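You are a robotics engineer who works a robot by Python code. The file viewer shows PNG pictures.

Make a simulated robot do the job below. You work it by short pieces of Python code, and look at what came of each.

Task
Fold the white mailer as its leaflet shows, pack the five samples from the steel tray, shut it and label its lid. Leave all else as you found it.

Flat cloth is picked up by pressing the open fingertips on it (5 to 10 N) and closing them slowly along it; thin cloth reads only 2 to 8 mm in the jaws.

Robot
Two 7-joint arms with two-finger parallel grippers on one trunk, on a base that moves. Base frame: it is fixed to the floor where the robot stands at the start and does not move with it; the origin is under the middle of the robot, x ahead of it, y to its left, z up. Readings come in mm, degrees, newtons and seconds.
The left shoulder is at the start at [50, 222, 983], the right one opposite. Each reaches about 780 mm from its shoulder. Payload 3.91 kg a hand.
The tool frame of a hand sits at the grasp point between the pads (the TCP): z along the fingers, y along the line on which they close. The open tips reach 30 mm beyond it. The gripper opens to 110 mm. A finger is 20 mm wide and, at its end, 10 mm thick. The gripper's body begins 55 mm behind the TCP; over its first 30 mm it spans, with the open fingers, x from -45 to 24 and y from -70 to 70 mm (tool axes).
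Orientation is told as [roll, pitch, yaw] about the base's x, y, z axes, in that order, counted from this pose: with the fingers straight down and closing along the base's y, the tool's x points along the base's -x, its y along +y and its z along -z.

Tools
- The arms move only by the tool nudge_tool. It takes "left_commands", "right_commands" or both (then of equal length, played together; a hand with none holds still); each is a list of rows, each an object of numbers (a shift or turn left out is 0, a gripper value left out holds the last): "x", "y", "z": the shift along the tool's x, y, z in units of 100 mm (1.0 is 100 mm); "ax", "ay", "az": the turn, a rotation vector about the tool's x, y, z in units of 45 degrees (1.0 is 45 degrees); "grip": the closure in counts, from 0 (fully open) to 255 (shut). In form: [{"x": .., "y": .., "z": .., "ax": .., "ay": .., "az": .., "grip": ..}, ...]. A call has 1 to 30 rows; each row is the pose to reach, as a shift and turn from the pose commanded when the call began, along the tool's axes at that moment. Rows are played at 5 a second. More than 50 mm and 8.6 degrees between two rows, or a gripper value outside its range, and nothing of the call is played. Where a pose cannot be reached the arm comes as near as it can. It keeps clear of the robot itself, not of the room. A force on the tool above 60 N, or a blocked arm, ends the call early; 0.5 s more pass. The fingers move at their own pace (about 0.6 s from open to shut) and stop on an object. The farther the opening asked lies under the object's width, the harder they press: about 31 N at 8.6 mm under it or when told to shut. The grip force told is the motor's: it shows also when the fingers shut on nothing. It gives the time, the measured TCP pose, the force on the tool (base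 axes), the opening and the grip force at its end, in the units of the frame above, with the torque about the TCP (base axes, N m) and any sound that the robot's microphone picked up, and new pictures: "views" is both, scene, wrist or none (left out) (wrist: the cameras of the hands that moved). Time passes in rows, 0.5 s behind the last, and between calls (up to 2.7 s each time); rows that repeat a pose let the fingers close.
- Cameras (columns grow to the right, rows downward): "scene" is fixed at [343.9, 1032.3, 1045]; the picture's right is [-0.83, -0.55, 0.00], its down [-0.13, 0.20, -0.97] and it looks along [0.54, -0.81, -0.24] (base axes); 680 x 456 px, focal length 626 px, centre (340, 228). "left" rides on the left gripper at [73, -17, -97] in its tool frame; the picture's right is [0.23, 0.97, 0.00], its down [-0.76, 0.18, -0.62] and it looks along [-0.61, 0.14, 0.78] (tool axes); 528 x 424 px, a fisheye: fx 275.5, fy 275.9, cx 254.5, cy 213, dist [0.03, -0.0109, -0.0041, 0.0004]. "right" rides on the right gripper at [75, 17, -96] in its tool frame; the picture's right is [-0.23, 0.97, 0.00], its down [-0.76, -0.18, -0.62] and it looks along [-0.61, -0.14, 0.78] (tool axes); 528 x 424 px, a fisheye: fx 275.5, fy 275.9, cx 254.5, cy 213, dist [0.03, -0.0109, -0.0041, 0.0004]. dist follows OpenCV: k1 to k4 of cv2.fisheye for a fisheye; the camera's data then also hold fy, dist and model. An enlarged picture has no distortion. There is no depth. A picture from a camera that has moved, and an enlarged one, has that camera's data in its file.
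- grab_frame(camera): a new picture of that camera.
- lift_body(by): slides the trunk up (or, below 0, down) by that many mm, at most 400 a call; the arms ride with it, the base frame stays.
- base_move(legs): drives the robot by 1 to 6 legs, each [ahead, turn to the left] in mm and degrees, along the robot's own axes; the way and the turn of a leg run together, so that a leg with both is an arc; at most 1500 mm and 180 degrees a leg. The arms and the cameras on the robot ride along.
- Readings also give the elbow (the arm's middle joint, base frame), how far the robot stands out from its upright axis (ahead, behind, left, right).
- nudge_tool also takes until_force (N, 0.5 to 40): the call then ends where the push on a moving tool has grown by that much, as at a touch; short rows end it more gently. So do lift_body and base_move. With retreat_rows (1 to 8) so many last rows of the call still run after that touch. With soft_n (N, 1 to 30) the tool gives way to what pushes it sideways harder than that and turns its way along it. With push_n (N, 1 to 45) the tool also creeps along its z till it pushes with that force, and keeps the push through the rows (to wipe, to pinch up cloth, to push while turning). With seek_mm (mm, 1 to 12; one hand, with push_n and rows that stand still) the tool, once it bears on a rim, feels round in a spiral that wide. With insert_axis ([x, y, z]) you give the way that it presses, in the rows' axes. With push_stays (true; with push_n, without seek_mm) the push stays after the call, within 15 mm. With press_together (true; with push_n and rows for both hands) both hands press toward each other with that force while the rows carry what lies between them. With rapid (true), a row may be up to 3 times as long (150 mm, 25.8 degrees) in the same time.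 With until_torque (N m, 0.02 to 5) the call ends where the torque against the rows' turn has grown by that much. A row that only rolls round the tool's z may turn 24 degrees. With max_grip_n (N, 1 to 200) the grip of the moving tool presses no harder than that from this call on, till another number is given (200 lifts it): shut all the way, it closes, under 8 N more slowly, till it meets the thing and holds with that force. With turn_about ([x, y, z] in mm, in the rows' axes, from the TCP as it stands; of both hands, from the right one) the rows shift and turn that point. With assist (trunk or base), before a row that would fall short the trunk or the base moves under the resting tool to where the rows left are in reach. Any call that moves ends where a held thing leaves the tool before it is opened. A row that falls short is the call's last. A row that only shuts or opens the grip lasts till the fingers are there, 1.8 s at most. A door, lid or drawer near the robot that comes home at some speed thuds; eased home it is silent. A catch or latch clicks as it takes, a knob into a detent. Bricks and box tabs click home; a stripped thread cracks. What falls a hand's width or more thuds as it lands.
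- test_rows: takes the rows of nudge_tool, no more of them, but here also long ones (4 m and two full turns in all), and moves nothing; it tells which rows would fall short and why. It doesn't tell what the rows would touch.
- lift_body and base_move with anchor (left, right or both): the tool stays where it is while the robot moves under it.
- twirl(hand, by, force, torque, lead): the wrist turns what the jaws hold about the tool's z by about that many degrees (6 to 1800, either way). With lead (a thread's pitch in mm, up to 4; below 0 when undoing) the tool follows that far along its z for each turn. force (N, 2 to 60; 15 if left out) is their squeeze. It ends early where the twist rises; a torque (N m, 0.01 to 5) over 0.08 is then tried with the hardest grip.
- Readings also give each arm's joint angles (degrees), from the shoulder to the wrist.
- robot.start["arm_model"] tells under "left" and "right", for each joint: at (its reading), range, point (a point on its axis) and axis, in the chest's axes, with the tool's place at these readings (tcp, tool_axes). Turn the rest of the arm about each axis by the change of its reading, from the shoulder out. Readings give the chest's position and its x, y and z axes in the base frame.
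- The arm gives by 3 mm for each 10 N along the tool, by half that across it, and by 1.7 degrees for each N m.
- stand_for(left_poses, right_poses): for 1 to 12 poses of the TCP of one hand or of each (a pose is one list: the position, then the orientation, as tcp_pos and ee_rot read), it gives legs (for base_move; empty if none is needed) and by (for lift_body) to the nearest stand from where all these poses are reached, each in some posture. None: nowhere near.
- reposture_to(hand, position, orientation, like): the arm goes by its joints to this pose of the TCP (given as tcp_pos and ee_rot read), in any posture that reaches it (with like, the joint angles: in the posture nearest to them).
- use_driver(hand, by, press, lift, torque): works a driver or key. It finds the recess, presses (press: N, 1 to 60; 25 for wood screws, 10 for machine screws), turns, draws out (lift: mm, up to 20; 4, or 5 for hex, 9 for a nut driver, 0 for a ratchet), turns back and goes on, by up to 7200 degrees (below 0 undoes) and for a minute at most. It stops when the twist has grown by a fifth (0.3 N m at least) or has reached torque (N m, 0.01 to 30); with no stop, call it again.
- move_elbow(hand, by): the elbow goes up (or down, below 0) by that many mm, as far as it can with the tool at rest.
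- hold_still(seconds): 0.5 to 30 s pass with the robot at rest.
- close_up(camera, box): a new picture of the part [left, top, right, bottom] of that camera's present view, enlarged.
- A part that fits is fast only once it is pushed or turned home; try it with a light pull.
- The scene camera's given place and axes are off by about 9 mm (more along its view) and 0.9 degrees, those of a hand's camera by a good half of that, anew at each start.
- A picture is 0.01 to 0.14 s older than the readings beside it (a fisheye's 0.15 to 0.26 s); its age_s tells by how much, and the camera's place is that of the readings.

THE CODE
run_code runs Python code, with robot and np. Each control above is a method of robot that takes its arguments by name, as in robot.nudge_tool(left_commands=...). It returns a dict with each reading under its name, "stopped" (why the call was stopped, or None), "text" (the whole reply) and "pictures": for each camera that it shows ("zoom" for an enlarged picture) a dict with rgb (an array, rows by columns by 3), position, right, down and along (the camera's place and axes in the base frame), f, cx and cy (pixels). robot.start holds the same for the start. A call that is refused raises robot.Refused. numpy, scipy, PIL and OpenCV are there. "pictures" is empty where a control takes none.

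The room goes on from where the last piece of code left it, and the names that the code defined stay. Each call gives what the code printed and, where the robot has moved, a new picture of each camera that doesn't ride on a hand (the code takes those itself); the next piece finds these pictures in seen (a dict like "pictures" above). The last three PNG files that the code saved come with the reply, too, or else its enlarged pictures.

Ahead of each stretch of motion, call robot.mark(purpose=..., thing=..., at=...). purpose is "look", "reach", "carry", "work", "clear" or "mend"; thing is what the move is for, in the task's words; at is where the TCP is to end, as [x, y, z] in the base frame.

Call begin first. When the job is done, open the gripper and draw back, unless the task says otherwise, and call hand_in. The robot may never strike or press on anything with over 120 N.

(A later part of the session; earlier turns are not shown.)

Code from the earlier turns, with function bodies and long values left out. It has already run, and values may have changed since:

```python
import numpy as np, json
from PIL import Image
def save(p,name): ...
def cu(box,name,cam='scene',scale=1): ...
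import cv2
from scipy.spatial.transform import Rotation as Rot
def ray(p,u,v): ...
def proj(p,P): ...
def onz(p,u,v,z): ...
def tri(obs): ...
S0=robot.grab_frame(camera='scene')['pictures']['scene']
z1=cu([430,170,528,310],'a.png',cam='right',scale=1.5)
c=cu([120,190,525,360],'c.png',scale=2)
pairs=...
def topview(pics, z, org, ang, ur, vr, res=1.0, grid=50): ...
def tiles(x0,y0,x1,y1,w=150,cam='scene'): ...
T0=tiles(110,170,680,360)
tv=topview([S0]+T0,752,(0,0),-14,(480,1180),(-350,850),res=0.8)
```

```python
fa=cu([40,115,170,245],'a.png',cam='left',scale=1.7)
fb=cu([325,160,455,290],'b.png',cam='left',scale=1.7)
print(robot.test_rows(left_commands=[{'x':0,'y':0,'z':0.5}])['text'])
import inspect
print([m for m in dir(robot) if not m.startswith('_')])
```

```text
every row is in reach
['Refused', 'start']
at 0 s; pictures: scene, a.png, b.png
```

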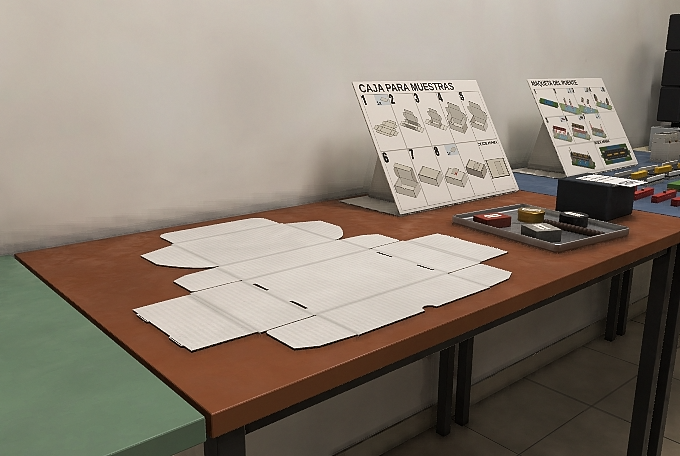

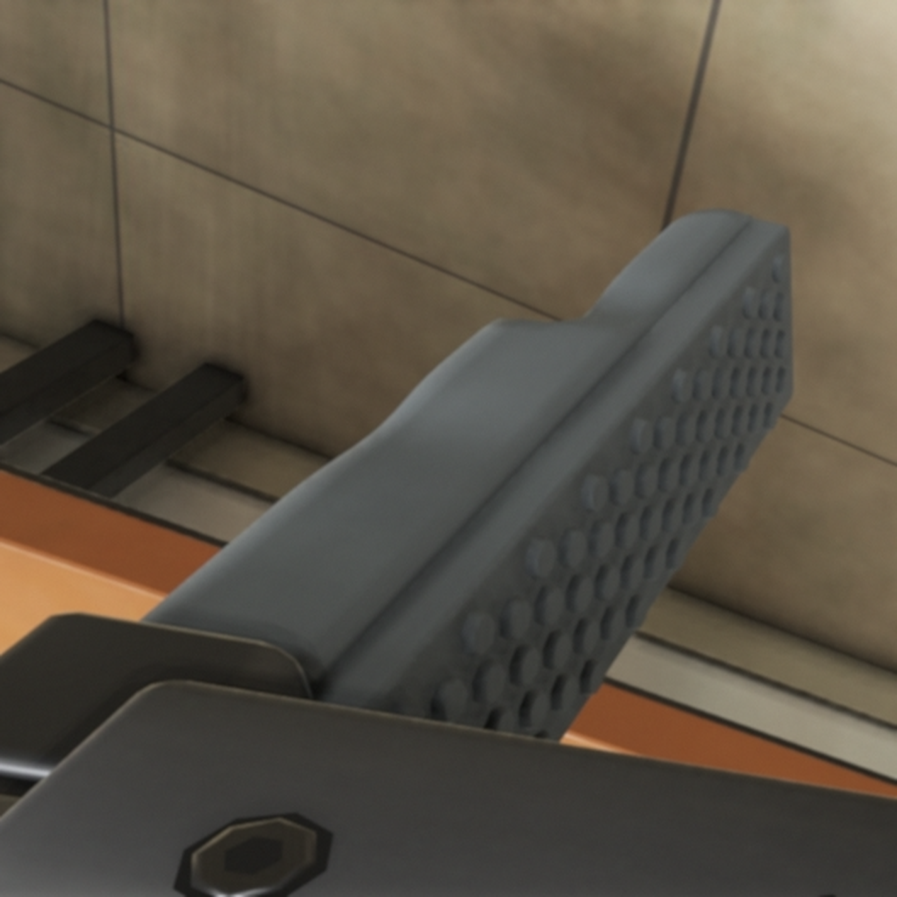

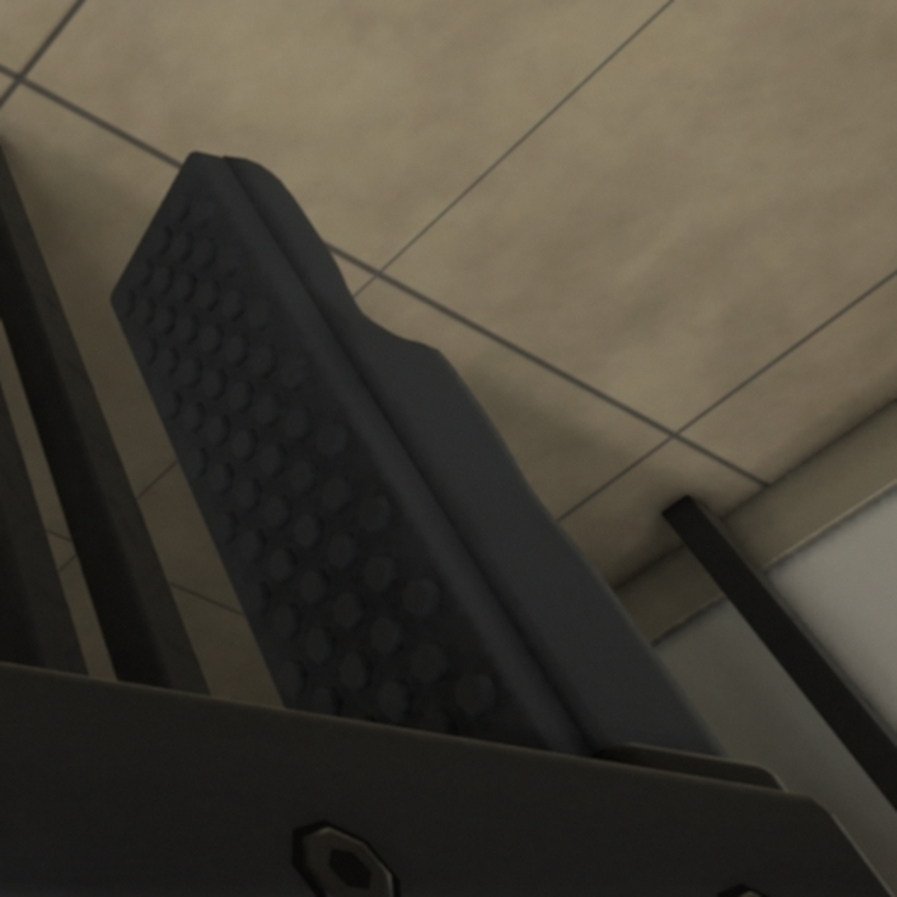

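```python
R_DOWN=np.diag([-1.,1.,-1.])
def rpy2R(rpy): return Rot.from_euler('xyz',rpy,degrees=True).as_matrix()@R_DOWN
def R2rpy(Rm): return Rot.from_matrix(Rm@R_DOWN.T).as_euler('xyz',degrees=True)
ST=dict(robot.start)
def meas(h): return np.array(ST[h+'_tcp_pos'],float), rpy2R(ST[h+'_ee_rot'])
def row_of(p0,R0,p,Rm,g=None):
    d=R0.T@(np.array(p,float)-p0)/100; a=np.degrees(Rot.from_matrix(R0.T@Rm).as_rotvec())/45
    r=dict(x=float(d[0]),y=float(d[1]),z=float(d[2]),ax=float(a[0]),ay=float(a[1]),az=float(a[2]))
    if g is not None: r['grip']=float(g)
    return r
p0,R0_=meas('right')
for z in (800,930,1050):
  for x in (300,250,200,150,100):
    r=robot.test_rows(right_commands=[row_of(p0,R0_,[x,-20,z],R0_)])
    print(x,z,r['text'][:260])
```

```text
300 800 every row is in reach
250 800 every row is in reach
200 800 every row is in reach
150 800 right hand would fall short: row 1 (row 1: the arm would meet the robot's body; short by 64.0 mm and 0.0 degrees; no clear posture reaches the last pose from here; it does with the base -100.0 mm ahead and 0.0 to the left; it does with the tool turned by [0.0,
100 800 right hand would fall short: row 1 (row 1: the arm would meet the robot's body; short by 117.0 mm and 0.0 degrees; no clear posture reaches the last pose from here; it does with the base -100.0 mm ahead and 0.0 to the left; with assist the robot looks for a pl
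300 930 every row is in reach
250 930 every row is in reach
200 930 right hand would fall short: row 1 (row 1: the arm would meet the robot's body; short by 16.0 mm and 0.0 degrees; the last pose is in reach with the trunk moved by 150.0 mm; with assist the robot looks for a place from which the rows are in reach)
150 930 right hand would fall short: row 1 (row 1: the arm would meet the robot's body; short by 66.0 mm and 0.0 degrees; no clear posture reaches the last pose from here; it does with the base -100.0 mm ahead and 0.0 to the left; it does with the tool turned by [0.0,
100 930 right hand would fall short: row 1 (row 1: the arm would meet the robot's body; short by 116.0 mm and 0.0 degrees; no clear posture reaches the last pose from here; it does with the base -100.0 mm ahead and 0.0 to the left and the trunk moved by 150.0; with as
300 1050 every row is in reach
250 1050 right hand would fall short: row 1 (row 1: the arm would meet the robot's body; short by 9.0 mm and 0.0 degrees; the last pose is in reach with the trunk moved by 50.0 mm; with assist the robot looks for a place from which the rows are in reach)
200 1050 right hand would fall short: row 1 (row 1: the arm would meet the robot's body; short by 53.0 mm and 0.0 degrees; the last pose is in reach with the trunk moved by 250.0 mm; with assist the robot looks for a place from which the rows are in reach)
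150 1050 right hand would fall short: row 1 (row 1: the arm would meet the robot's body; short by 95.0 mm and 0.0 degrees; no clear posture reaches the last pose from here; it does with the base -100.0 mm ahead and 0.0 to the left and the trunk moved by 150.0; with ass
100 1050 right hand would fall short: row 1 (row 1: the arm would meet the robot's body; short by 138.0 mm and 0.0 degrees; no clear posture reaches the last pose from here; it does with the base 200.0 mm ahead and 0.0 to the left; with assist the robot looks for a pla
at 0 s; pictures: scene
```

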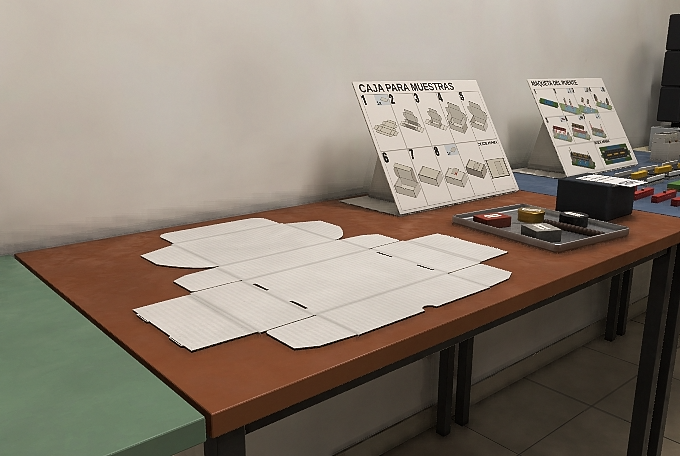

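```python
BA=-16.0; BO=np.array([821.5,302,750.])
def Rz(a): return Rot.from_euler('z',a,degrees=True).as_matrix()
def Rx(a): return Rot.from_euler('x',a,degrees=True).as_matrix()
def Ry(a): return Rot.from_euler('y',a,degrees=True).as_matrix()
def W(p): return BO+Rz(BA)@np.array(p,float)
for U in (100,170,220,270,320):
    r=robot.stand_for(left_poses=[list(W([U,130,32]))+[0,0,BA+90]],right_poses=[list(W([U,-130,32]))+[0,0,BA]])
    print(U,r['text'])
```

```text
100 legs: [[0.0, 33.7], [540.8, 0.0], [0.0, -33.7]]
by: 0.0
170 legs: [[0.0, 26.6], [503.1, 0.0], [0.0, -41.6]]
by: 0.0
220 legs: [[0.0, 39.8], [585.8, 0.0], [0.0, -54.8]]
by: 0.0
270 legs: None
by: None
320 legs: None
by: None
at 0 s; pictures: scene
```

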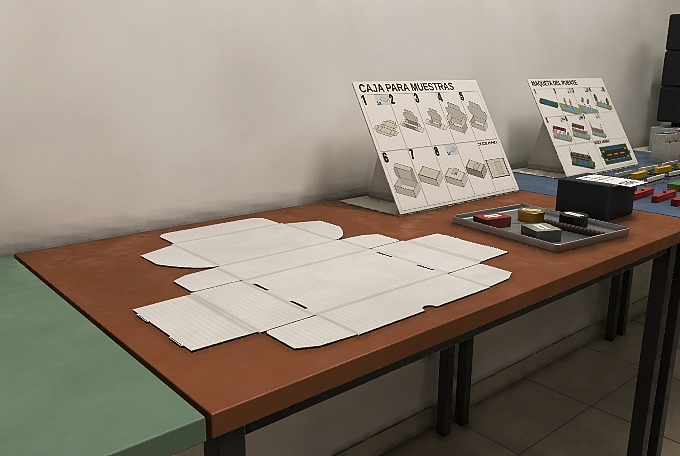

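```python
from scipy.optimize import least_squares
from scipy.spatial.transform import Slerp
AM=robot.start['arm_model']
def fk(h,q,full=False):
    m=AM[h]; Rm=np.eye(3); t=np.zeros(3); pts=[]
    for i in range(7):
        a=np.array(m['axis'][i]); a=a/np.linalg.norm(a); pt=np.array(m['point'][i])
        pts.append(Rm@pt+t)
        Ri=Rot.from_rotvec(a*np.radians(q[i]-m['at'][i])).as_matrix()
        t=t+Rm@(pt-Ri@pt); Rm=Rm@Ri
    p=Rm@np.array(m['tcp'])+t; Rt=Rm@np.array(m['tool_axes']).T
    return (p,Rt,pts) if full else (p,Rt)
def chest():
    return np.array(ST['chest position'],float), np.array(ST['chest axes'],float).T
def ik(h,p,Rm,q0,ch=None,w=0.02):
    c,Rc=ch if ch else chest(); pl=Rc.T@(np.array(p)-c); Rl=Rc.T@Rm
    rg=np.array(AM[h]['range']); q0=np.clip(q0,rg[:,0]+.5,rg[:,1]-.5)
    def f(q):
        pp,RR=fk(h,q); return np.r_[pp-pl,np.degrees(Rot.from_matrix(RR@Rl.T).as_rotvec())*3,w*(q-q0)]
    s=least_squares(f,q0,bounds=(rg[:,0],rg[:,1])); return s.x,np.linalg.norm(s.fun[:6])
def TB(yaw=0,pitch=0,roll=0):
    """tool orientation in box frame: yaw about z first; pitch>0: fingers point forward(+U); roll>0: fingers point left(+V)"""
    return Rz(BA)@Rx(roll)@Ry(-pitch)@Rz(yaw)@R_DOWN
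def B(p): return Rz(BA).T@(np.array(p,float)-BO)
np.set_printoptions(precision=1,suppress=True,linewidth=160)
stand=W([-385,-40,0]); print(stand, np.degrees(np.arctan2(stand[1],stand[0])), np.hypot(*stand[:2]))
for hz in (983,1080,1160):
    ch=(np.array([stand[0],stand[1],hz]),Rz(BA))
    for h,p,Rm in (('left',[-109,50,30],TB(-90)),('left',[0,50,100],TB(-90)),('left',[125,150,30],TB(0)),('left',[0,240,30],TB(0)),('right',[20,-120,33],TB(0)),('right',[0,-240,33],TB(90)),('right',[-20,-520,33],TB(0))):
        q,e=ik(h,W(p),Rm,np.array(ST[h+'_joint angles']),ch); print(hz,h,p,q,round(e,1),fk(h,q,True)[2][3])
```

```text
[440.4 369.7 750. ] 40.01067735441818 574.9766073930823
983 left [-109, 50, 30] [ 76.9  34.5 -80.7 134.8  83.6 -98.8   8.9] 0.0 [300.5 374.6 -54.9]
983 left [0, 50, 100] [  85.7   31.3  -74.   111.    91.6 -104.2  -10.6] 0.0 [313.8 360.6 -14.1]
983 left [125, 150, 30] [ 80.3  36.6 -77.7  84.2  81.6 -95.6  46.4] 0.0 [297.7 384.  -38.2]
983 left [0, 240, 30] [ 74.4  66.2 -74.3 117.   85.1 -94.1  49.8] 0.0 [184.3 486.6 -31.8]
983 right [20, -120, 33] [  78.4   29.4  -78.3  106.5  -98.1   98.5 -104.5] 0.0 [ 314.2 -351.1  -49.9]
983 right [0, -240, 33] [ 133.6   31.7 -147.   131.4  -97.1   48.5 -172. ] 58.5 [ 249.  -369.3  166.4]
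983 right [-20, -520, 33] [  81.    88.2  -82.6  100.   -90.6   88.4 -168.2] 0.0 [  79.1 -519.    -1.9]
1080 left [-109, 50, 30] [ 67.5  35.4 -93.5 130.   65.4 -89.3   5.3] 0.0 [284.4 378.3 -98.2]
1080 left [0, 50, 100] [ 77.2  32.8 -83.2 111.6  80.  -93.8 -12.2] 0.0 [304.8 366.9 -55.5]
1080 left [125, 150, 30] [ 71.   35.1 -81.3  80.1  75.2 -85.   44.5] 0.0 [292.1 377.  -80. ]
1080 left [0, 240, 30] [ 63.9  64.2 -80.4 112.9  74.1 -81.5  48.9] 0.0 [183.9 481.5 -62. ]
1080 right [20, -120, 33] [  70.5   29.2  -86.7  102.7 -108.    87.6 -106.6] 0.0 [ 304.4 -350.   -88.8]
1080 right [0, -240, 33] [ 115.2   31.8 -147.   122.9 -108.5   45.6 -172. ] 40.1 [ 291.  -369.9   95.1]
1080 right [-20, -520, 33] [  71.    84.9  -89.7   96.2  -93.8   71.6 -168.1] 0.0 [  93.9 -516.8  -15. ]
1160 left [-109, 50, 30] [  60.4   34.  -101.2  121.    54.2  -80.4    2.5] 0.0 [ 272.2  372.5 -130.5]
1160 left [0, 50, 100] [ 70.5  32.1 -90.3 107.3  71.1 -84.8 -13.9] 0.0 [297.8 363.3 -87.6]
1160 left [125, 150, 30] [ 64.2  31.2 -84.1  71.5  71.3 -75.9  41.4] 0.0 [ 289.2  359.6 -113.6]
1160 left [0, 240, 30] [ 55.8  59.6 -84.1 104.7  66.7 -71.8  47.9] 0.0 [189.7 469.  -92.5]
1160 right [20, -120, 33] [  64.1   26.9  -92.5   94.8 -114.6   78.3 -109. ] 0.0 [ 296.5 -339.1 -120.5]
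1160 right [0, -240, 33] [ 101.1   30.2 -147.   112.9 -116.2   41.  -172. ] 30.5 [ 311.  -362.4   34.1]
1160 right [-20, -520, 33] [  61.4   78.4  -92.5   88.3  -95.4   59.4 -168.5] 0.0 [ 119.1 -509.7  -38.6]
at 0 s; pictures: none, as the robot has not moved
```

```python
CMD={h:meas(h) for h in ('left','right')}; GR={'left':0.,'right':0.}
def upd(r):
    for k,v in r.items():
        if k not in ('pictures',): ST[k]=v
    return r
def w2g(w): return float(np.clip(255*(1-w/110.),0,255))
def brief(r,hands=('left','right')):
    s='t=%s stopped=%s'%(r.get('clock'),r.get('stopped'))
    for h in hands:
        p,Rm=meas(h); Rb=Rz(BA).T@Rm
        s+='\n %s B=%s rpy=%s F=%s M=%s w=%s gf=%s q=%s'%(h,B(p),R2rpy(Rb),Rz(BA).T@np.array(ST[h+'_contact_force']),np.array2string(Rz(BA).T@np.array(ST[h+'_moment']),precision=2),ST[h+'_gripper_width'],ST[h+'_grip_force'],np.round(ST[h+'_joint angles']))
    known=('clock','left_','right_','trunk travel','robot x','stands out','chest ')
    for ln in r['text'].split('\n'):
        if not ln.startswith(known): s+='\n # '+ln
    print(s)
def interp(a,b,t):
    rv=Rot.from_matrix(a[1].T@b[1]).as_rotvec()
    return (a[0]+(b[0]-a[0])*t, a[1]@Rot.from_rotvec(rv*t).as_matrix(), a[2]+(b[2]-a[2])*t)
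def angd(A,Bm): return np.degrees(Rot.from_matrix(A.T@Bm).magnitude())
def plan(h,wps,step=30,astep=7.5,start=None):
    """wps: (p_world,R,width or None[,step]) ; returns dense poses (p,R,g), evenly spread along the path"""
    p0,R0=start if start else meas(h); pts=[(np.array(p0,float),R0,GR[h])]; cost=[0.]
    for w in wps:
        g=pts[-1][2] if w[2] is None else w2g(w[2]); nx=(np.array(w[0],float),w[1],g); st=w[3] if len(w)>3 else step
        c=max(np.linalg.norm(nx[0]-pts[-1][0])/st,angd(pts[-1][1],nx[1])/astep,abs(g-pts[-1][2])/90,1e-6)
        pts.append(nx); cost.append(cost[-1]+c)
    return pts,np.array(cost)
def sample(pc,n=None):
    pts,cost=pc; n=n or max(1,int(np.ceil(cost[-1]-1e-3))); out=[]
    for s in np.linspace(0,cost[-1],n+1)[1:]:
        i=min(max(np.searchsorted(cost,s),1),len(pts)-1); out.append(interp(pts[i-1],pts[i],(s-cost[i-1])/(cost[i]-cost[i-1])))
    return out
def play(dense,ref=None,test=False,quiet=False,**kw):
    """dense: {hand:[(p,R,g)..]}; ref: {hand:(p,R)} pose taken as commanded at the start (default measured)"""
    ref=dict(ref or {}); n=len(next(iter(dense.values()))); r=None
    for h in dense: ref.setdefault(h,meas(h))
    k=int(np.ceil(n/30)); sz=int(np.ceil(n/k))
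    for i in range(0,n,sz):
        args={h+'_commands':[row_of(*ref[h],p,Rm,g) for p,Rm,g in d[i:i+sz]] for h,d in dense.items()}
        if test:
            if k>1: args={h+'_commands':[row_of(*ref[h],p,Rm,g) for p,Rm,g in (d[::-1][::k][::-1])] for h,d in dense.items()}
            print('test n=%d:'%n,robot.test_rows(**args)['text']); return
        r=upd(robot.nudge_tool(**args,**kw))
        for h,d in dense.items():
            e=d[i:i+sz][-1]; ref[h]=(e[0],e[1]); CMD[h]=ref[h]; GR[h]=e[2]
        if r['stopped']: break
    if not quiet: brief(r,tuple(dense))
    return r
def go(left=None,right=None,step=30,astep=7.5,ref=None,hold=0,**kw):
    ref=ref or {}
    pcs={h:plan(h,w,step,astep,ref.get(h)) for h,w in (('left',left),('right',right)) if w}
    n=max(max(1,int(np.ceil(pc[1][-1]-1e-3))) for pc in pcs.values())
    d={h:sample(pc,n) for h,pc in pcs.items()}
    for h in d: d[h]+= [d[h][-1]]*hold
    return play(d,ref=ref,**kw)
PICS=[]
def grab(cam,name=None,scale=1.6):
    p=robot.grab_frame(camera=cam)['pictures'][cam]
    if cam!='scene': p['tool']=meas(cam); p['cam']=cam
    PICS.append(p)
    if name: Image.fromarray(p['rgb']).resize((int(p['rgb'].shape[1]*scale),int(p['rgb'].shape[0]*scale)),Image.LANCZOS).save(name)
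    return p
robot.mark(purpose='reach',thing='white mailer',at=[float(x) for x in W([-109,50,170])])
upd(robot.lift_body(by=90))
r=go(left=[([285,105,960],rpy2R([0,0,-90]),110)],right=[([405,-80,960],rpy2R([0,0,0]),110)])
print(r['text'])
```

```text
t=4.6 stopped=None
 left B=[-461.6 -336.3  210.8] rpy=[  0.    0.2 -74. ] F=[ 0.3  0.1 -0.4] M=[-0.01  0.02  0.02] w=109.8 gf=0.0 q=[  93.   37.  -74.  132.  104. -102.    7.]
 right B=[-295.2 -481.7  209.2] rpy=[-0.1 -0.1 16. ] F=[-0.5  0.9  0.4] M=[-0.01 -0.    0.01] w=110.0 gf=0.1 q=[  96.   29.  -82.  104.  -82.  100. -104.]
 # left joints allow a turn about the tool's z of: [180.0, -170.0]
 # right joints allow a turn about the tool's z of: [280.0, -60.0]
clock: 4.6
left_tcp_pos: [285.1, 106.0, 960.8]
left_ee_rot: [0.0, 0.2, -90.0]
left_contact_force: [0.3, 0.0, -0.4]
left_moment: [0.0, 0.02, 0.02]
left_gripper_width: 109.8
left_grip_force: 0.0
left_joint angles: [92.7, 36.9, -73.5, 132.0, 103.9, -101.9, 6.8]
left_elbow: [300.0, 387.7, 1089.1]
right_tcp_pos: [405.0, -79.7, 959.2]
right_ee_rot: [-0.1, -0.1, 0.0]
right_contact_force: [-0.2, 1.0, 0.4]
right_moment: [-0.01, 0.0, 0.01]
right_gripper_width: 110.0
right_grip_force: 0.1
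right_joint angles: [95.5, 29.3, -81.5, 104.4, -82.5, 99.6, -103.8]
right_elbow: [318.3, -348.8, 1097.8]
left joints allow a turn about the tool's z of: [180.0, -170.0]
right joints allow a turn about the tool's z of: [280.0, -60.0]
trunk travel left (down, up): [-315.0, 167.0]
robot x, y, heading: [1.8, -1.3, 0.2]
stands out: [450.0, 293.0, 451.0, 410.0]
chest position: [-0.1, -0.7, 1069.1]
chest axes: [[1.0, 0.0001, 0.0], [-0.0001, 1.0, 0.0], [0.0, 0.0, 1.0]]
at 5 s; pictures: scene
```

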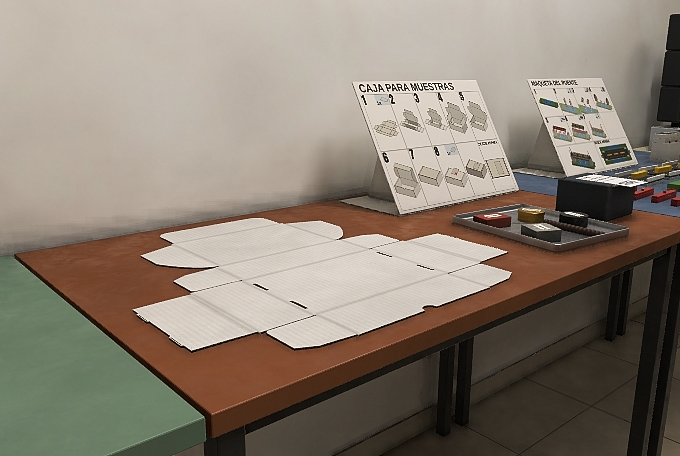

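```python
pl=grab('left'); pr=grab('right')
r=upd(robot.base_move(legs=[[0,40],[573,0],[0,-56]])); print(r['text']); brief(r)
PL1=grab('left','a.png'); PR1=grab('right','b.png')
```

```text
clock: 14.1
left_tcp_pos: [584.0, 623.0, 960.4]
left_ee_rot: [0.0, 0.0, -50.1]
left_contact_force: [0.6, 0.5, -0.1]
left_moment: [0.0, -0.01, -0.02]
left_gripper_width: 109.8
left_grip_force: 0.2
left_joint angles: [92.7, 36.9, -73.5, 132.0, 104.0, -102.0, 7.0]
left_elbow: [421.0, 848.2, 1085.2]
right_tcp_pos: [795.5, 558.6, 959.1]
right_ee_rot: [0.0, 0.0, 39.8]
right_contact_force: [-0.2, 0.1, 0.0]
right_moment: [0.02, 0.0, -0.01]
right_gripper_width: 110.0
right_grip_force: 0.0
right_joint angles: [95.5, 29.1, -81.5, 104.3, -82.5, 99.6, -103.8]
right_elbow: [900.7, 296.5, 1099.5]
trunk travel left (down, up): [-311.0, 171.0]
robot x, y, heading: [431.2, 363.9, 39.7]
stands out: [450.0, 293.0, 451.0, 409.0]
chest position: [432.3, 360.4, 1069.6]
chest axes: [[0.7686, 0.6397, 0.0], [-0.6397, 0.7686, 0.0], [0.0, 0.0, 1.0]]
stops so far: 1
stopped in leg 2: the robot was blocked (the scanner: something stands in the base's way); the commanded pose is now the measured one
t=14.1 stopped=stopped in leg 2: the robot was blocked (the scanner: something stands in the base's way); the commanded pose is now the measured one
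 left B=[-316.8  243.1  210.4] rpy=[  0.    0.  -34.1] F=[ 0.4  0.6 -0.1] M=[ 0.   -0.01 -0.02] w=109.8 gf=0.2 q=[  93.   37.  -74.  132.  104. -102.    7.]
 right B=[-95.7 239.5 209.1] rpy=[ 0.   0.  55.8] F=[-0.2  0.   0. ] M=[ 0.02  0.01 -0.01] w=110.0 gf=0.0 q=[  96.   29.  -82.  104.  -82.  100. -104.]
 # stops so far: 1
 # stopped in leg 2: the robot was blocked (the scanner: something stands in the base's way); the commanded pose is now the measured one
at 14 s; pictures: scene, a.png, b.png
```

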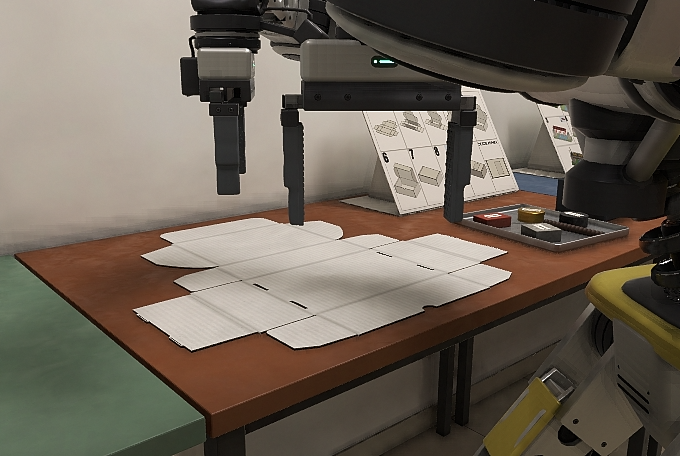

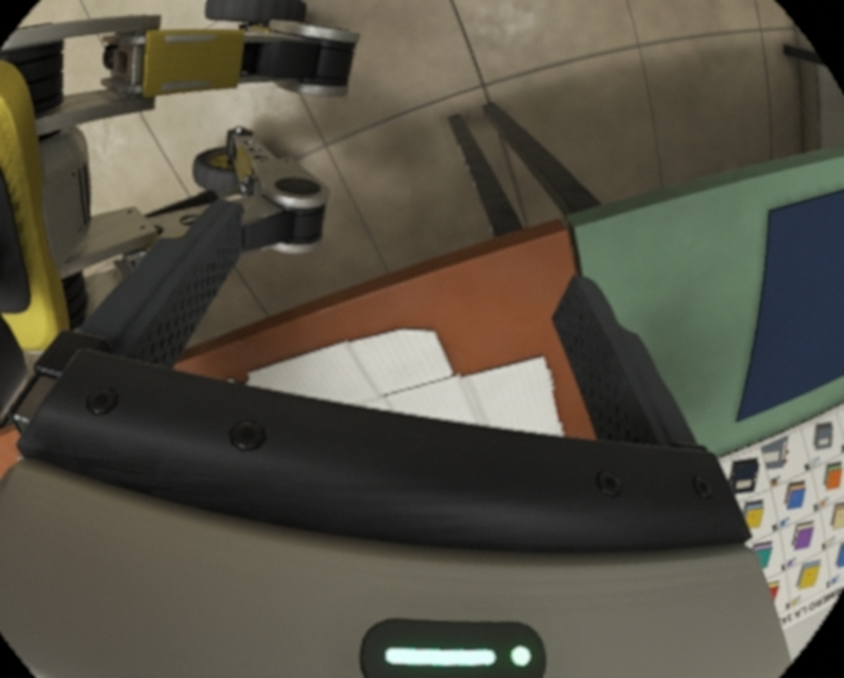

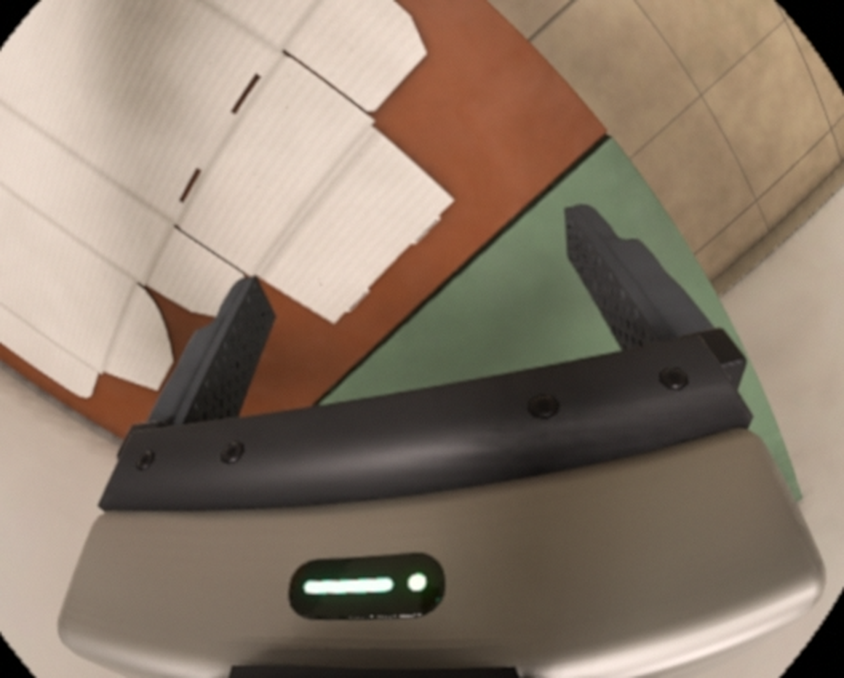

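```python
def zoom(cam,box,name=None,scale=1):
    p=robot.close_up(camera=cam,box=box)['pictures']['zoom']; p['cam']=cam; p['scale']=scale
    if cam!='scene': p['tool']=meas(cam)
    p['poses']={h:meas(h) for h in ('left','right')}; p['widths']={h:ST[h+'_gripper_width'] for h in ('left','right')}
    if name:
        im=Image.fromarray(p['rgb']); im.resize((int(im.width*scale),int(im.height*scale)),Image.LANCZOS).save(name)
    return p
ZS1=zoom('scene',[170,20,500,240],'c.png',2)
ZR1=zoom('right',[60,0,320,260]); ZL1=zoom('left',[130,130,390,300])
r=upd(robot.base_move(legs=[[0,-55.7]])); print(r['text']); brief(r)
PL2=grab('left','a.png'); PR2=grab('right','b.png')
```

```text
clock: 17.2
left_tcp_pos: [736.3, 385.9, 960.4]
left_ee_rot: [0.0, 0.2, -105.3]
left_contact_force: [-0.2, 0.0, -0.4]
left_moment: [0.0, -0.01, -0.01]
left_gripper_width: 109.8
left_grip_force: 0.1
left_joint angles: [92.7, 37.0, -73.5, 132.1, 104.0, -102.0, 7.0]
left_elbow: [825.6, 651.1, 1086.7]
right_tcp_pos: [801.9, 176.4, 959.6]
right_ee_rot: [0.0, 0.1, -15.4]
right_contact_force: [-0.1, -0.1, 0.3]
right_moment: [0.01, 0.02, -0.01]
right_gripper_width: 110.0
right_grip_force: 0.1
right_joint angles: [95.5, 29.1, -81.4, 104.4, -82.5, 99.6, -103.7]
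right_elbow: [645.4, -61.6, 1096.9]
trunk travel left (down, up): [-311.0, 171.0]
robot x, y, heading: [432.8, 364.9, -15.6]
stands out: [450.0, 293.0, 451.0, 409.0]
chest position: [432.3, 360.3, 1069.6]
chest axes: [[0.964, -0.2659, 0.0], [0.2659, 0.964, 0.0001], [0.0, -0.0001, 1.0]]
stops so far: 1
t=17.2 stopped=None
 left B=[-105.    57.2  210.4] rpy=[ -0.    0.2 -89.3] F=[-0.2 -0.1 -0.4] M=[ 0.   -0.01 -0.01] w=109.8 gf=0.1 q=[  93.   37.  -74.  132.  104. -102.    7.]
 right B=[  15.8 -126.1  209.6] rpy=[0.  0.1 0.6] F=[-0.1 -0.1  0.3] M=[ 0.    0.02 -0.01] w=110.0 gf=0.1 q=[  96.   29.  -81.  104.  -82.  100. -104.]
 # stops so far: 1
at 17 s; pictures: scene, c.png, a.png, b.png
```

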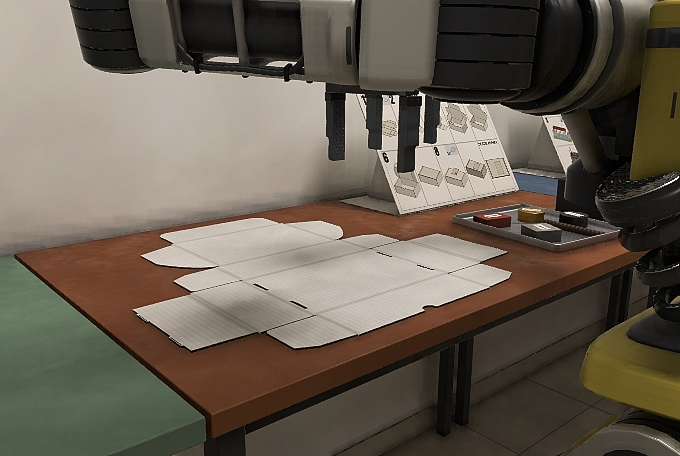

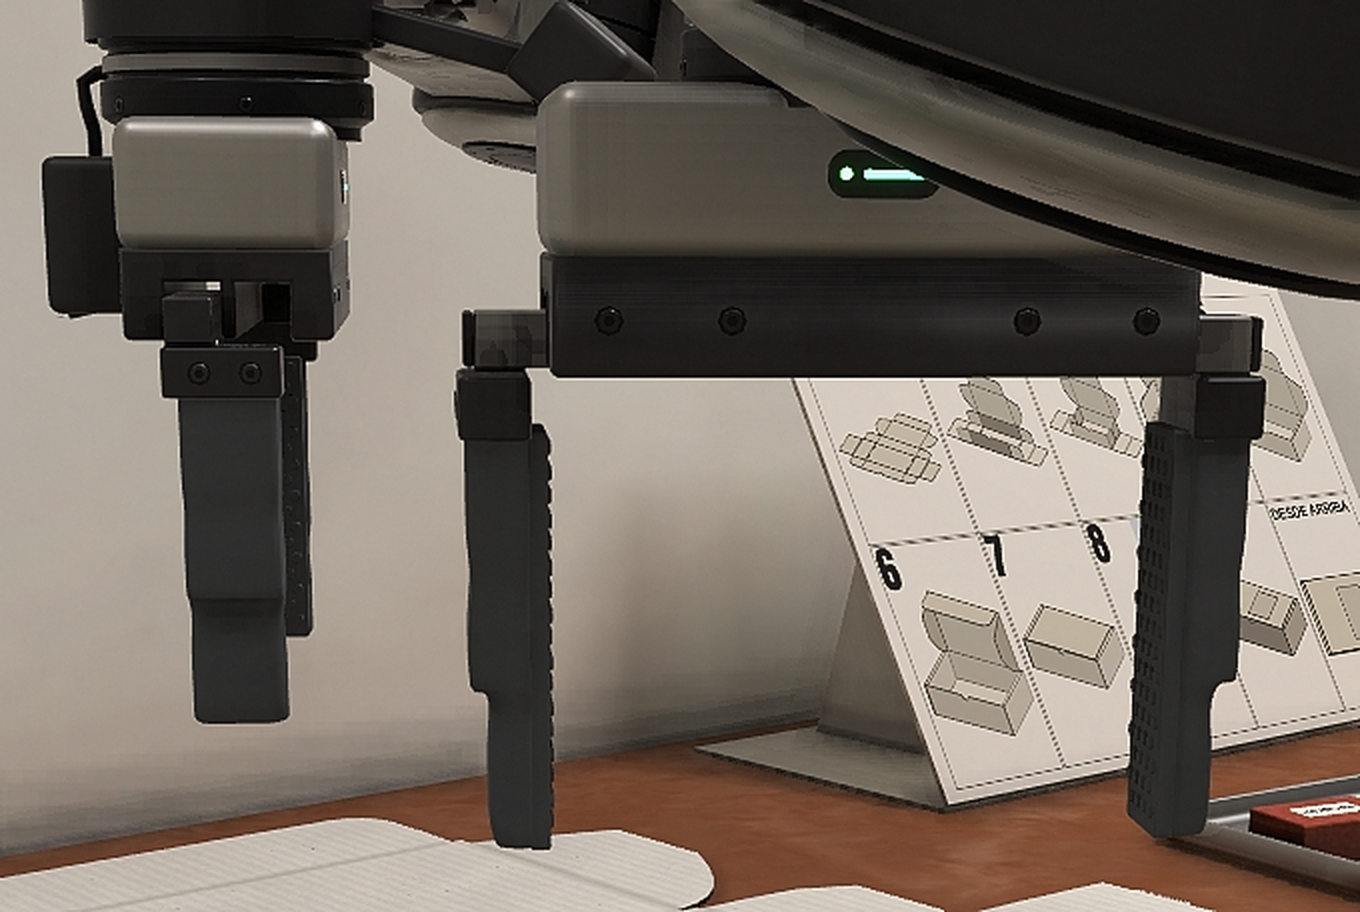

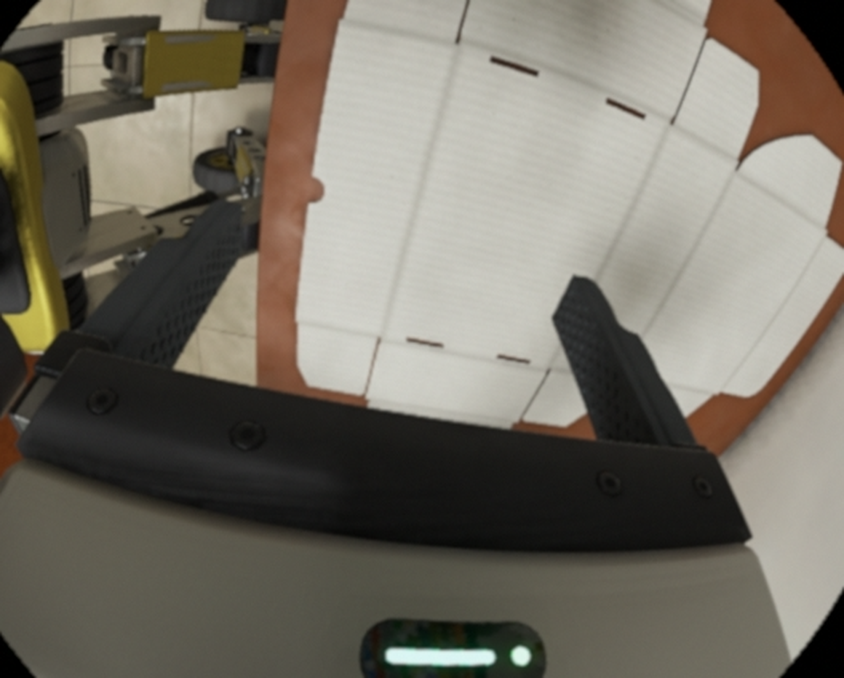

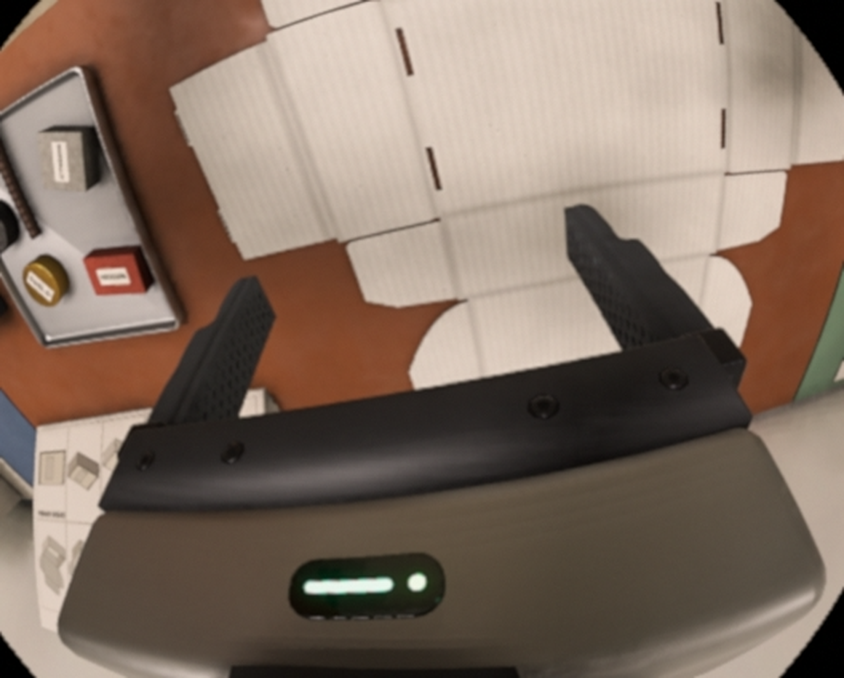

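```python
ZL2=[zoom('left',b) for b in ([170,0,330,160],[300,0,460,160],[170,140,330,300],[290,140,450,300],[390,40,528,200])]
ZR2=[zoom('right',b) for b in ([90,0,250,160],[200,0,360,160],[380,0,528,148],[140,100,300,260],[380,80,528,228],[0,30,130,230])]
ZS2=zoom('scene',[310,70,460,180],'c.png',2)
tl=topview(ZL2,752,BO,BA,(-200,430),(-330,330),res=0.8)
tr=topview(ZR2+[ZR1][:0],752,BO,BA,(-200,430),(-330,330),res=0.8)
tr1=topview([ZR1],752,BO,BA,(-200,430),(-330,330),res=0.8)
ts=topview(T0,752,BO,BA,(-200,430),(-330,330),res=0.8)
Image.fromarray(np.hstack([tl,tr])).save('a.png'); Image.fromarray(np.hstack([tr1,ts])).save('b.png')
```

```text
at 17 s; pictures: c.png, a.png, b.png
```

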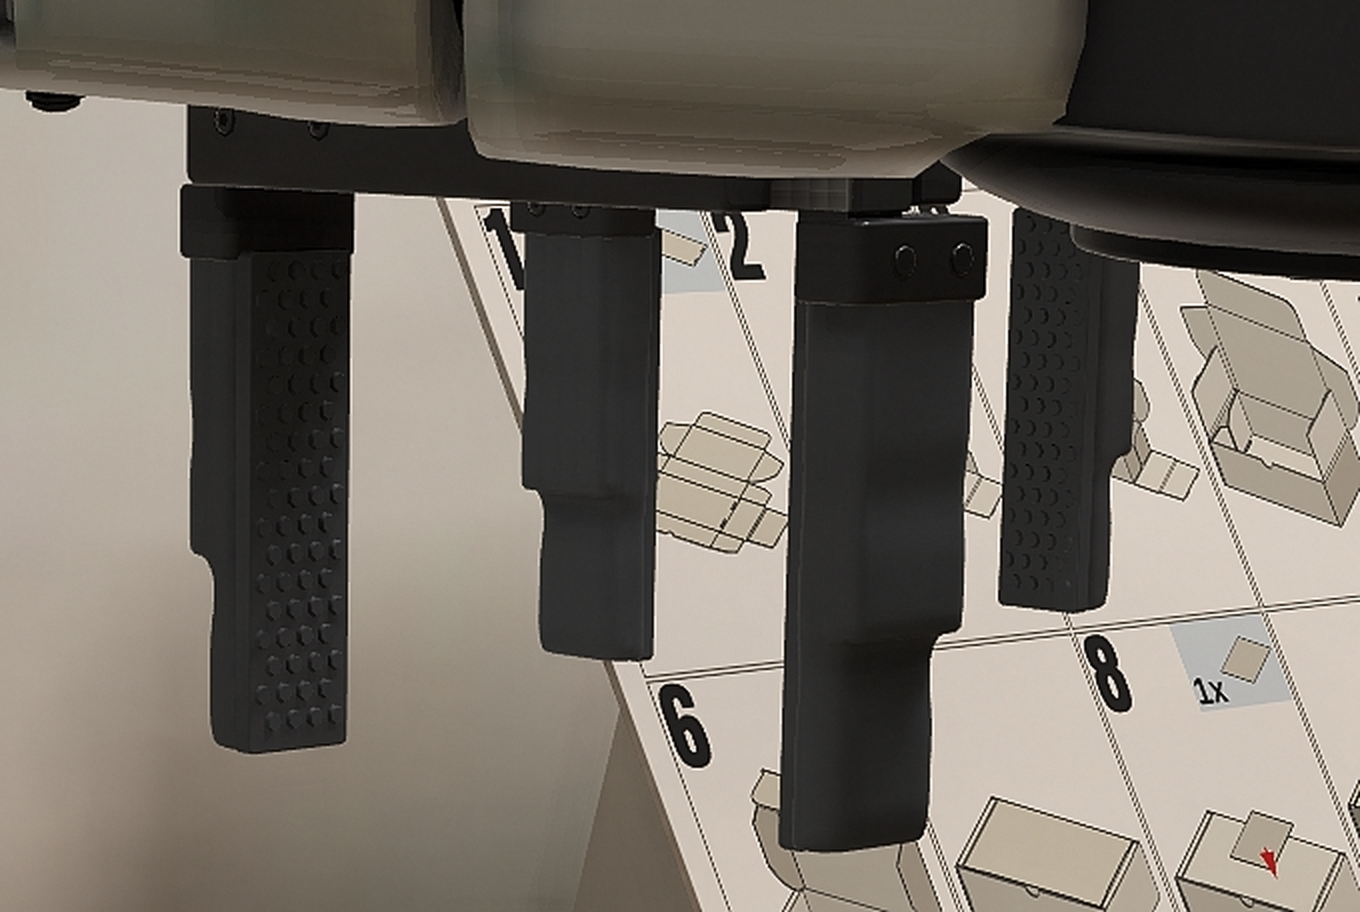

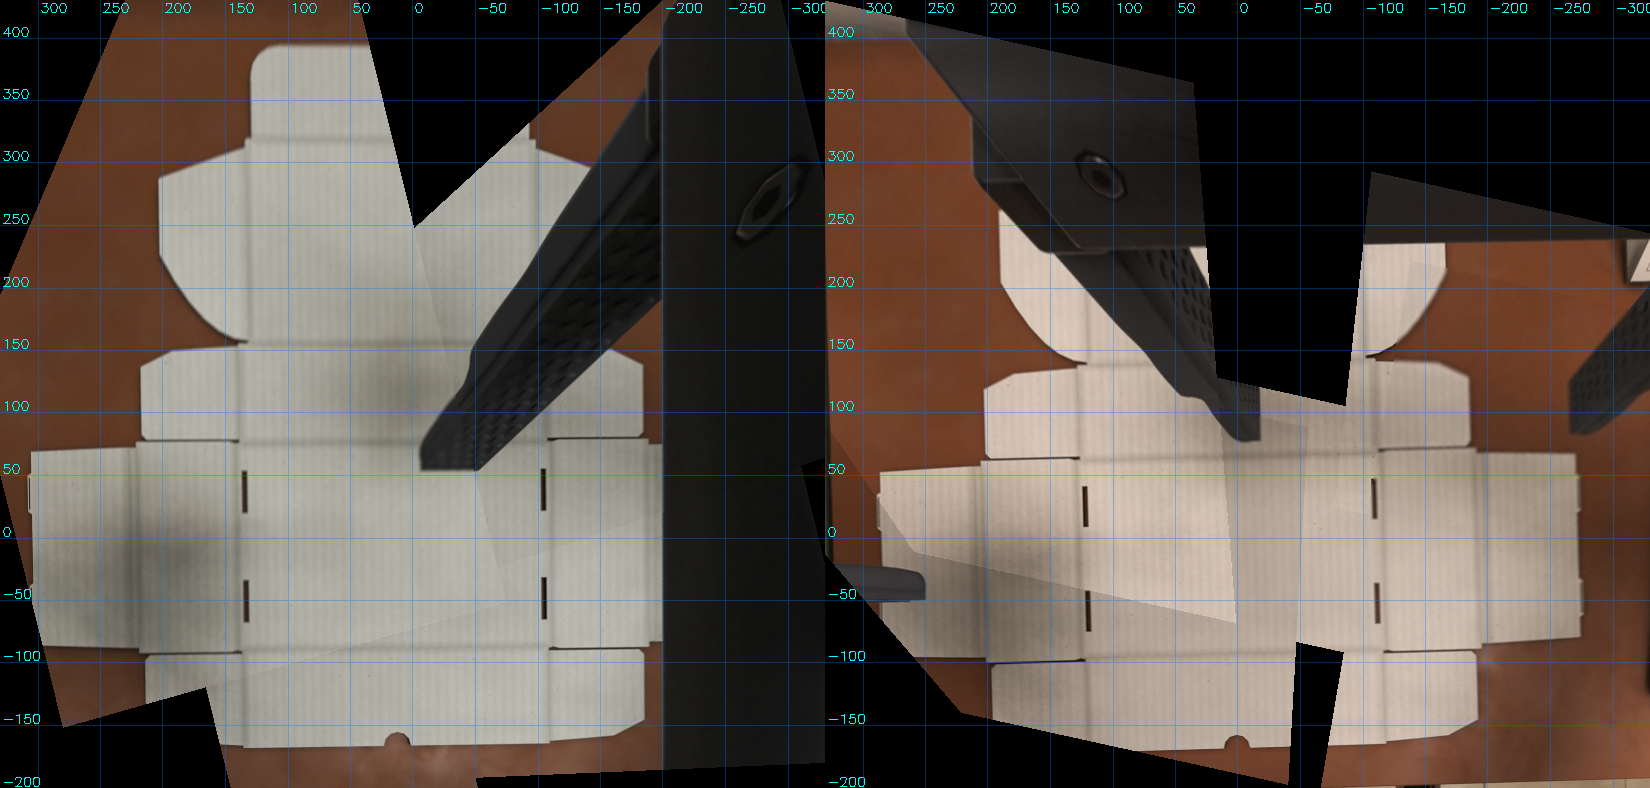

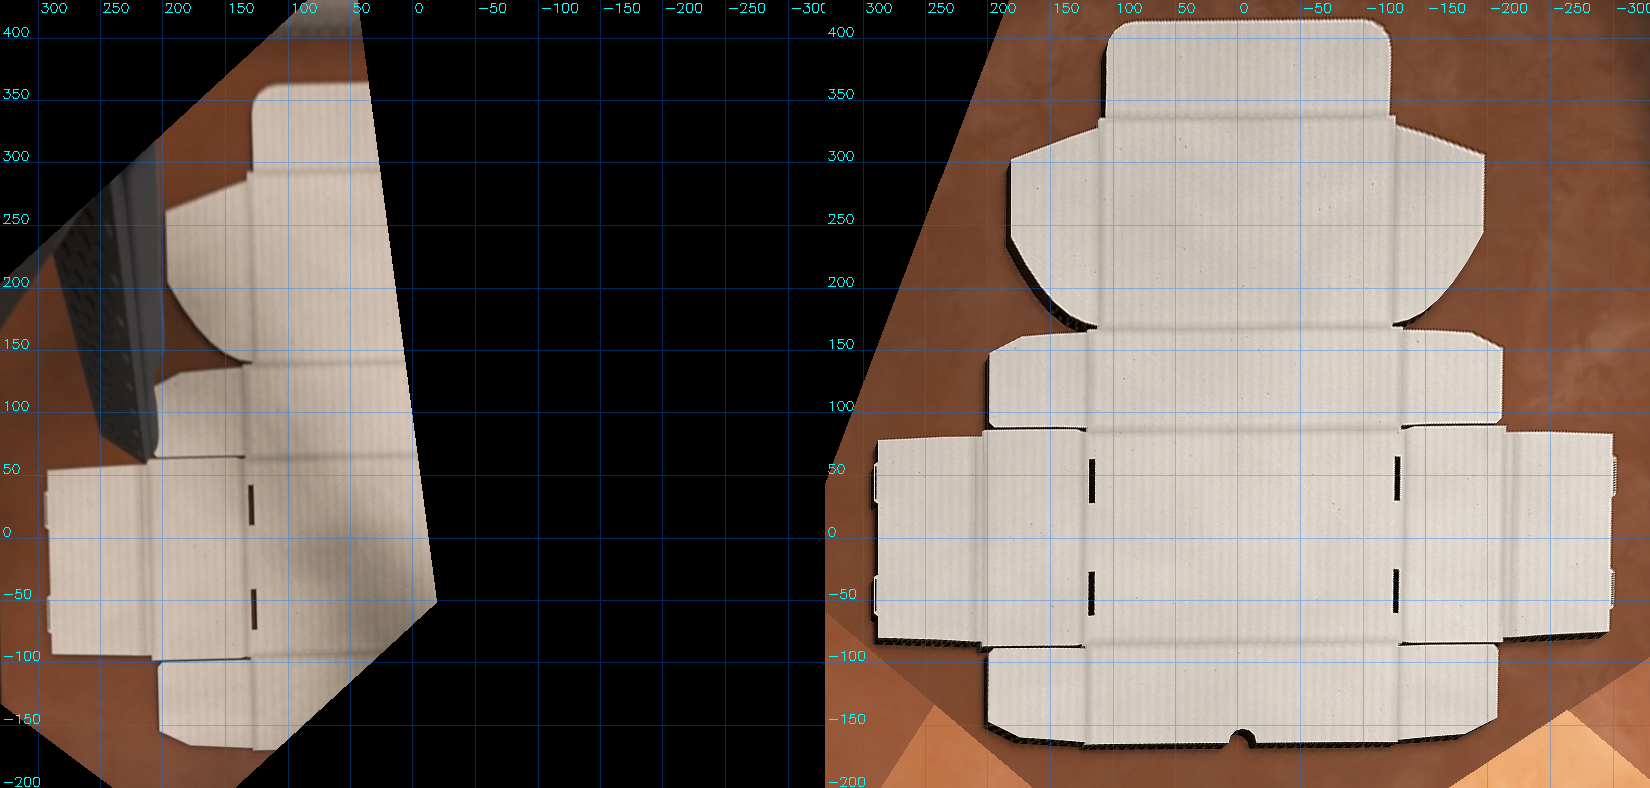

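```python
ra=zoom('right',[110,150,200,240]); rb=zoom('right',[325,105,415,195]); la=zoom('left',[90,105,180,195]); lb=zoom('left',[320,150,410,240])
def enh(p): return np.clip(255*(p['rgb']/255.)**0.6,0,255).astype(np.uint8)
Image.fromarray(np.vstack([np.hstack([enh(ra),enh(rb)]),np.hstack([enh(la),enh(lb)])])).save('a.png')
FE=[(45.2,116.4),(-45.2,116.8),(46.8,-128),(-42.8,-126.8),(78,287.6),(-79.6,287.6),(82.8,-299.6),(-75.6,-297),(147.6,198.8),(-147.6,199.6),(150.8,-211.6),(-143.6,-207.6),(302,181),(306,-198),(-158,-4.4),(330,110),(405,100),(170,118),(171,-130),(-86,201),(86,201),(89,-213),(-84,-210)]
def white(im):
    b=im[...,2].astype(np.float32); m=cv2.dilate(b,np.ones((41,41))); m=cv2.blur(m,(31,31))
    return np.clip((b/np.maximum(m,60)-0.45)/0.4,0,1).astype(np.float32)
def patch(pics,c,h,z=752,res=0.4): return topview(pics,z,BO,BA,(c[0]-h,c[0]+h),(c[1]-h,c[1]+h),res=res,grid=0)
views={'L2':ZL2,'R2':ZR2,'R1':[ZR1],'L1':[ZL1]}
guess={'L2':lambda u,v:(u*0.96-6,v*0.98+19),'R2':lambda u,v:(u*0.92-14-0.015*v,v*0.94+12),'R1':lambda u,v:(u*0.92-16,v*0.96+16),'L1':lambda u,v:(u*0.96-6,v*0.98+15)}
OBS=[]; rows=[]
for i,f in enumerate(FE):
    hh=22 if i<4 else 14
    t=white(patch(T0,f,hh+10))[25:-25,25:-25]
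    s='%d %s'%(i,f)
    for k,pics in views.items():
        g=guess[k](*f); im=patch(pics,g,hh+14)
        if (im.sum(-1)==0).mean()>0.25: continue
        sc=0.975 if k[0]=='L' else 0.935
        tt=cv2.resize(t,None,fx=sc,fy=sc)
        m=cv2.matchTemplate(white(im),tt,cv2.TM_CCOEFF_NORMED); _,mx,_,loc=cv2.minMaxLoc(m)
        u=g[0]+hh+14-0.4*(loc[1]+tt.shape[0]/2); v=g[1]+hh+14-0.4*(loc[0]+tt.shape[1]/2)
        s+=' | %s %.2f (%.1f,%.1f)'%(k,mx,u-g[0],v-g[1])
        if mx>0.78: OBS.append((i,k,np.array([u,v])))
    print(s)
```

```text
0 (45.2, 116.4) | L2 0.87 (-1.0,1.4) | R2 0.86 (-1.0,0.2) | R1 0.88 (0.6,1.4) | L1 0.22 (10.6,14.6)
1 (-45.2, 116.8) | L2 0.91 (-1.8,-0.4) | R2 0.88 (-1.8,-2.4) | R1 0.88 (-0.2,-1.6) | L1 0.18 (-14.6,-7.6)
2 (46.8, -128) | L2 0.91 (-1.0,1.8) | R2 0.89 (-0.2,-1.4) | L1 0.19 (11.4,6.2)
3 (-42.8, -126.8) | L2 0.91 (-1.4,-0.4) | R2 0.90 (-1.0,-4.8) | L1 0.03 (14.6,-9.2)
4 (78, 287.6) | L2 0.94 (-0.4,4.4) | R2 0.96 (-1.0,3.8) | R1 0.93 (-1.8,0.2) | L1 0.21 (14.0,14.4)
5 (-79.6, 287.6) | R1 0.97 (-3.4,-3.8) | L1 0.97 (-11.2,-0.4)
6 (82.8, -299.6) | L2 0.00 (14.4,14.4) | R2 0.96 (0.2,-0.2)
7 (-75.6, -297) | L2 0.00 (14.4,14.4) | R2 0.96 (-1.0,-6.2)
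8 (147.6, 198.8) | L2 0.95 (0.8,4.0) | R2 0.96 (-0.2,4.6) | R1 0.94 (1.4,-1.0) | L1 0.06 (14.4,-8.8)
9 (-147.6, 199.6) | R1 0.94 (-3.0,-5.0) | L1 0.92 (-11.6,-1.6)
10 (150.8, -211.6) | L2 0.98 (-1.2,4.4) | R2 0.98 (-0.2,2.6) | L1 0.00 (14.4,14.4)
11 (-143.6, -207.6) | L2 0.96 (-1.2,-0.8) | R2 0.94 (-2.2,-8.6)
12 (302, 181) | L2 0.96 (2.8,6.8) | R2 0.75 (-5.4,9.0) | R1 0.94 (-1.4,7.0) | L1 0.32 (2.8,-0.4)
13 (306, -198) | L2 0.38 (-5.6,-11.2)
14 (-158, -4.4) | L2 0.98 (-2.8,-2.8) | R2 0.98 (-3.4,-7.4) | L1 0.60 (-0.4,-12.8)
15 (330, 110) | L2 0.97 (3.2,6.4) | R2 0.30 (-2.6,-14.2) | R1 0.97 (-0.2,9.8)
16 (405, 100) | L2 0.95 (3.2,8.0) | R2 0.14 (15.0,-15.0) | R1 0.95 (-1.4,12.2)
17 (170, 118) | L2 0.92 (0.8,4.4) | R2 0.91 (-0.2,5.4) | R1 0.92 (0.6,5.8) | L1 0.00 (2.4,14.4)
18 (171, -130) | L2 0.27 (12.0,12.4) | R2 0.95 (0.2,2.2) | L1 0.00 (14.4,0.8)
19 (-86, 201) | L2 0.97 (-2.8,-0.4) | R2 0.97 (-2.6,-2.6) | R1 0.97 (-1.8,-3.4) | L1 0.96 (-11.6,-0.4)
20 (86, 201) | L2 0.95 (0.0,3.2) | R2 0.96 (-0.6,3.0) | R1 0.89 (-0.6,0.2) | L1 0.34 (-2.8,14.4)
21 (89, -213) | L2 0.96 (-0.8,3.6) | R2 0.94 (0.2,0.2) | L1 0.25 (-14.4,14.4)
22 (-84, -210) | L2 0.97 (-1.2,0.4) | R2 0.94 (-1.0,-7.0)
at 17 s; pictures: a.png
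```

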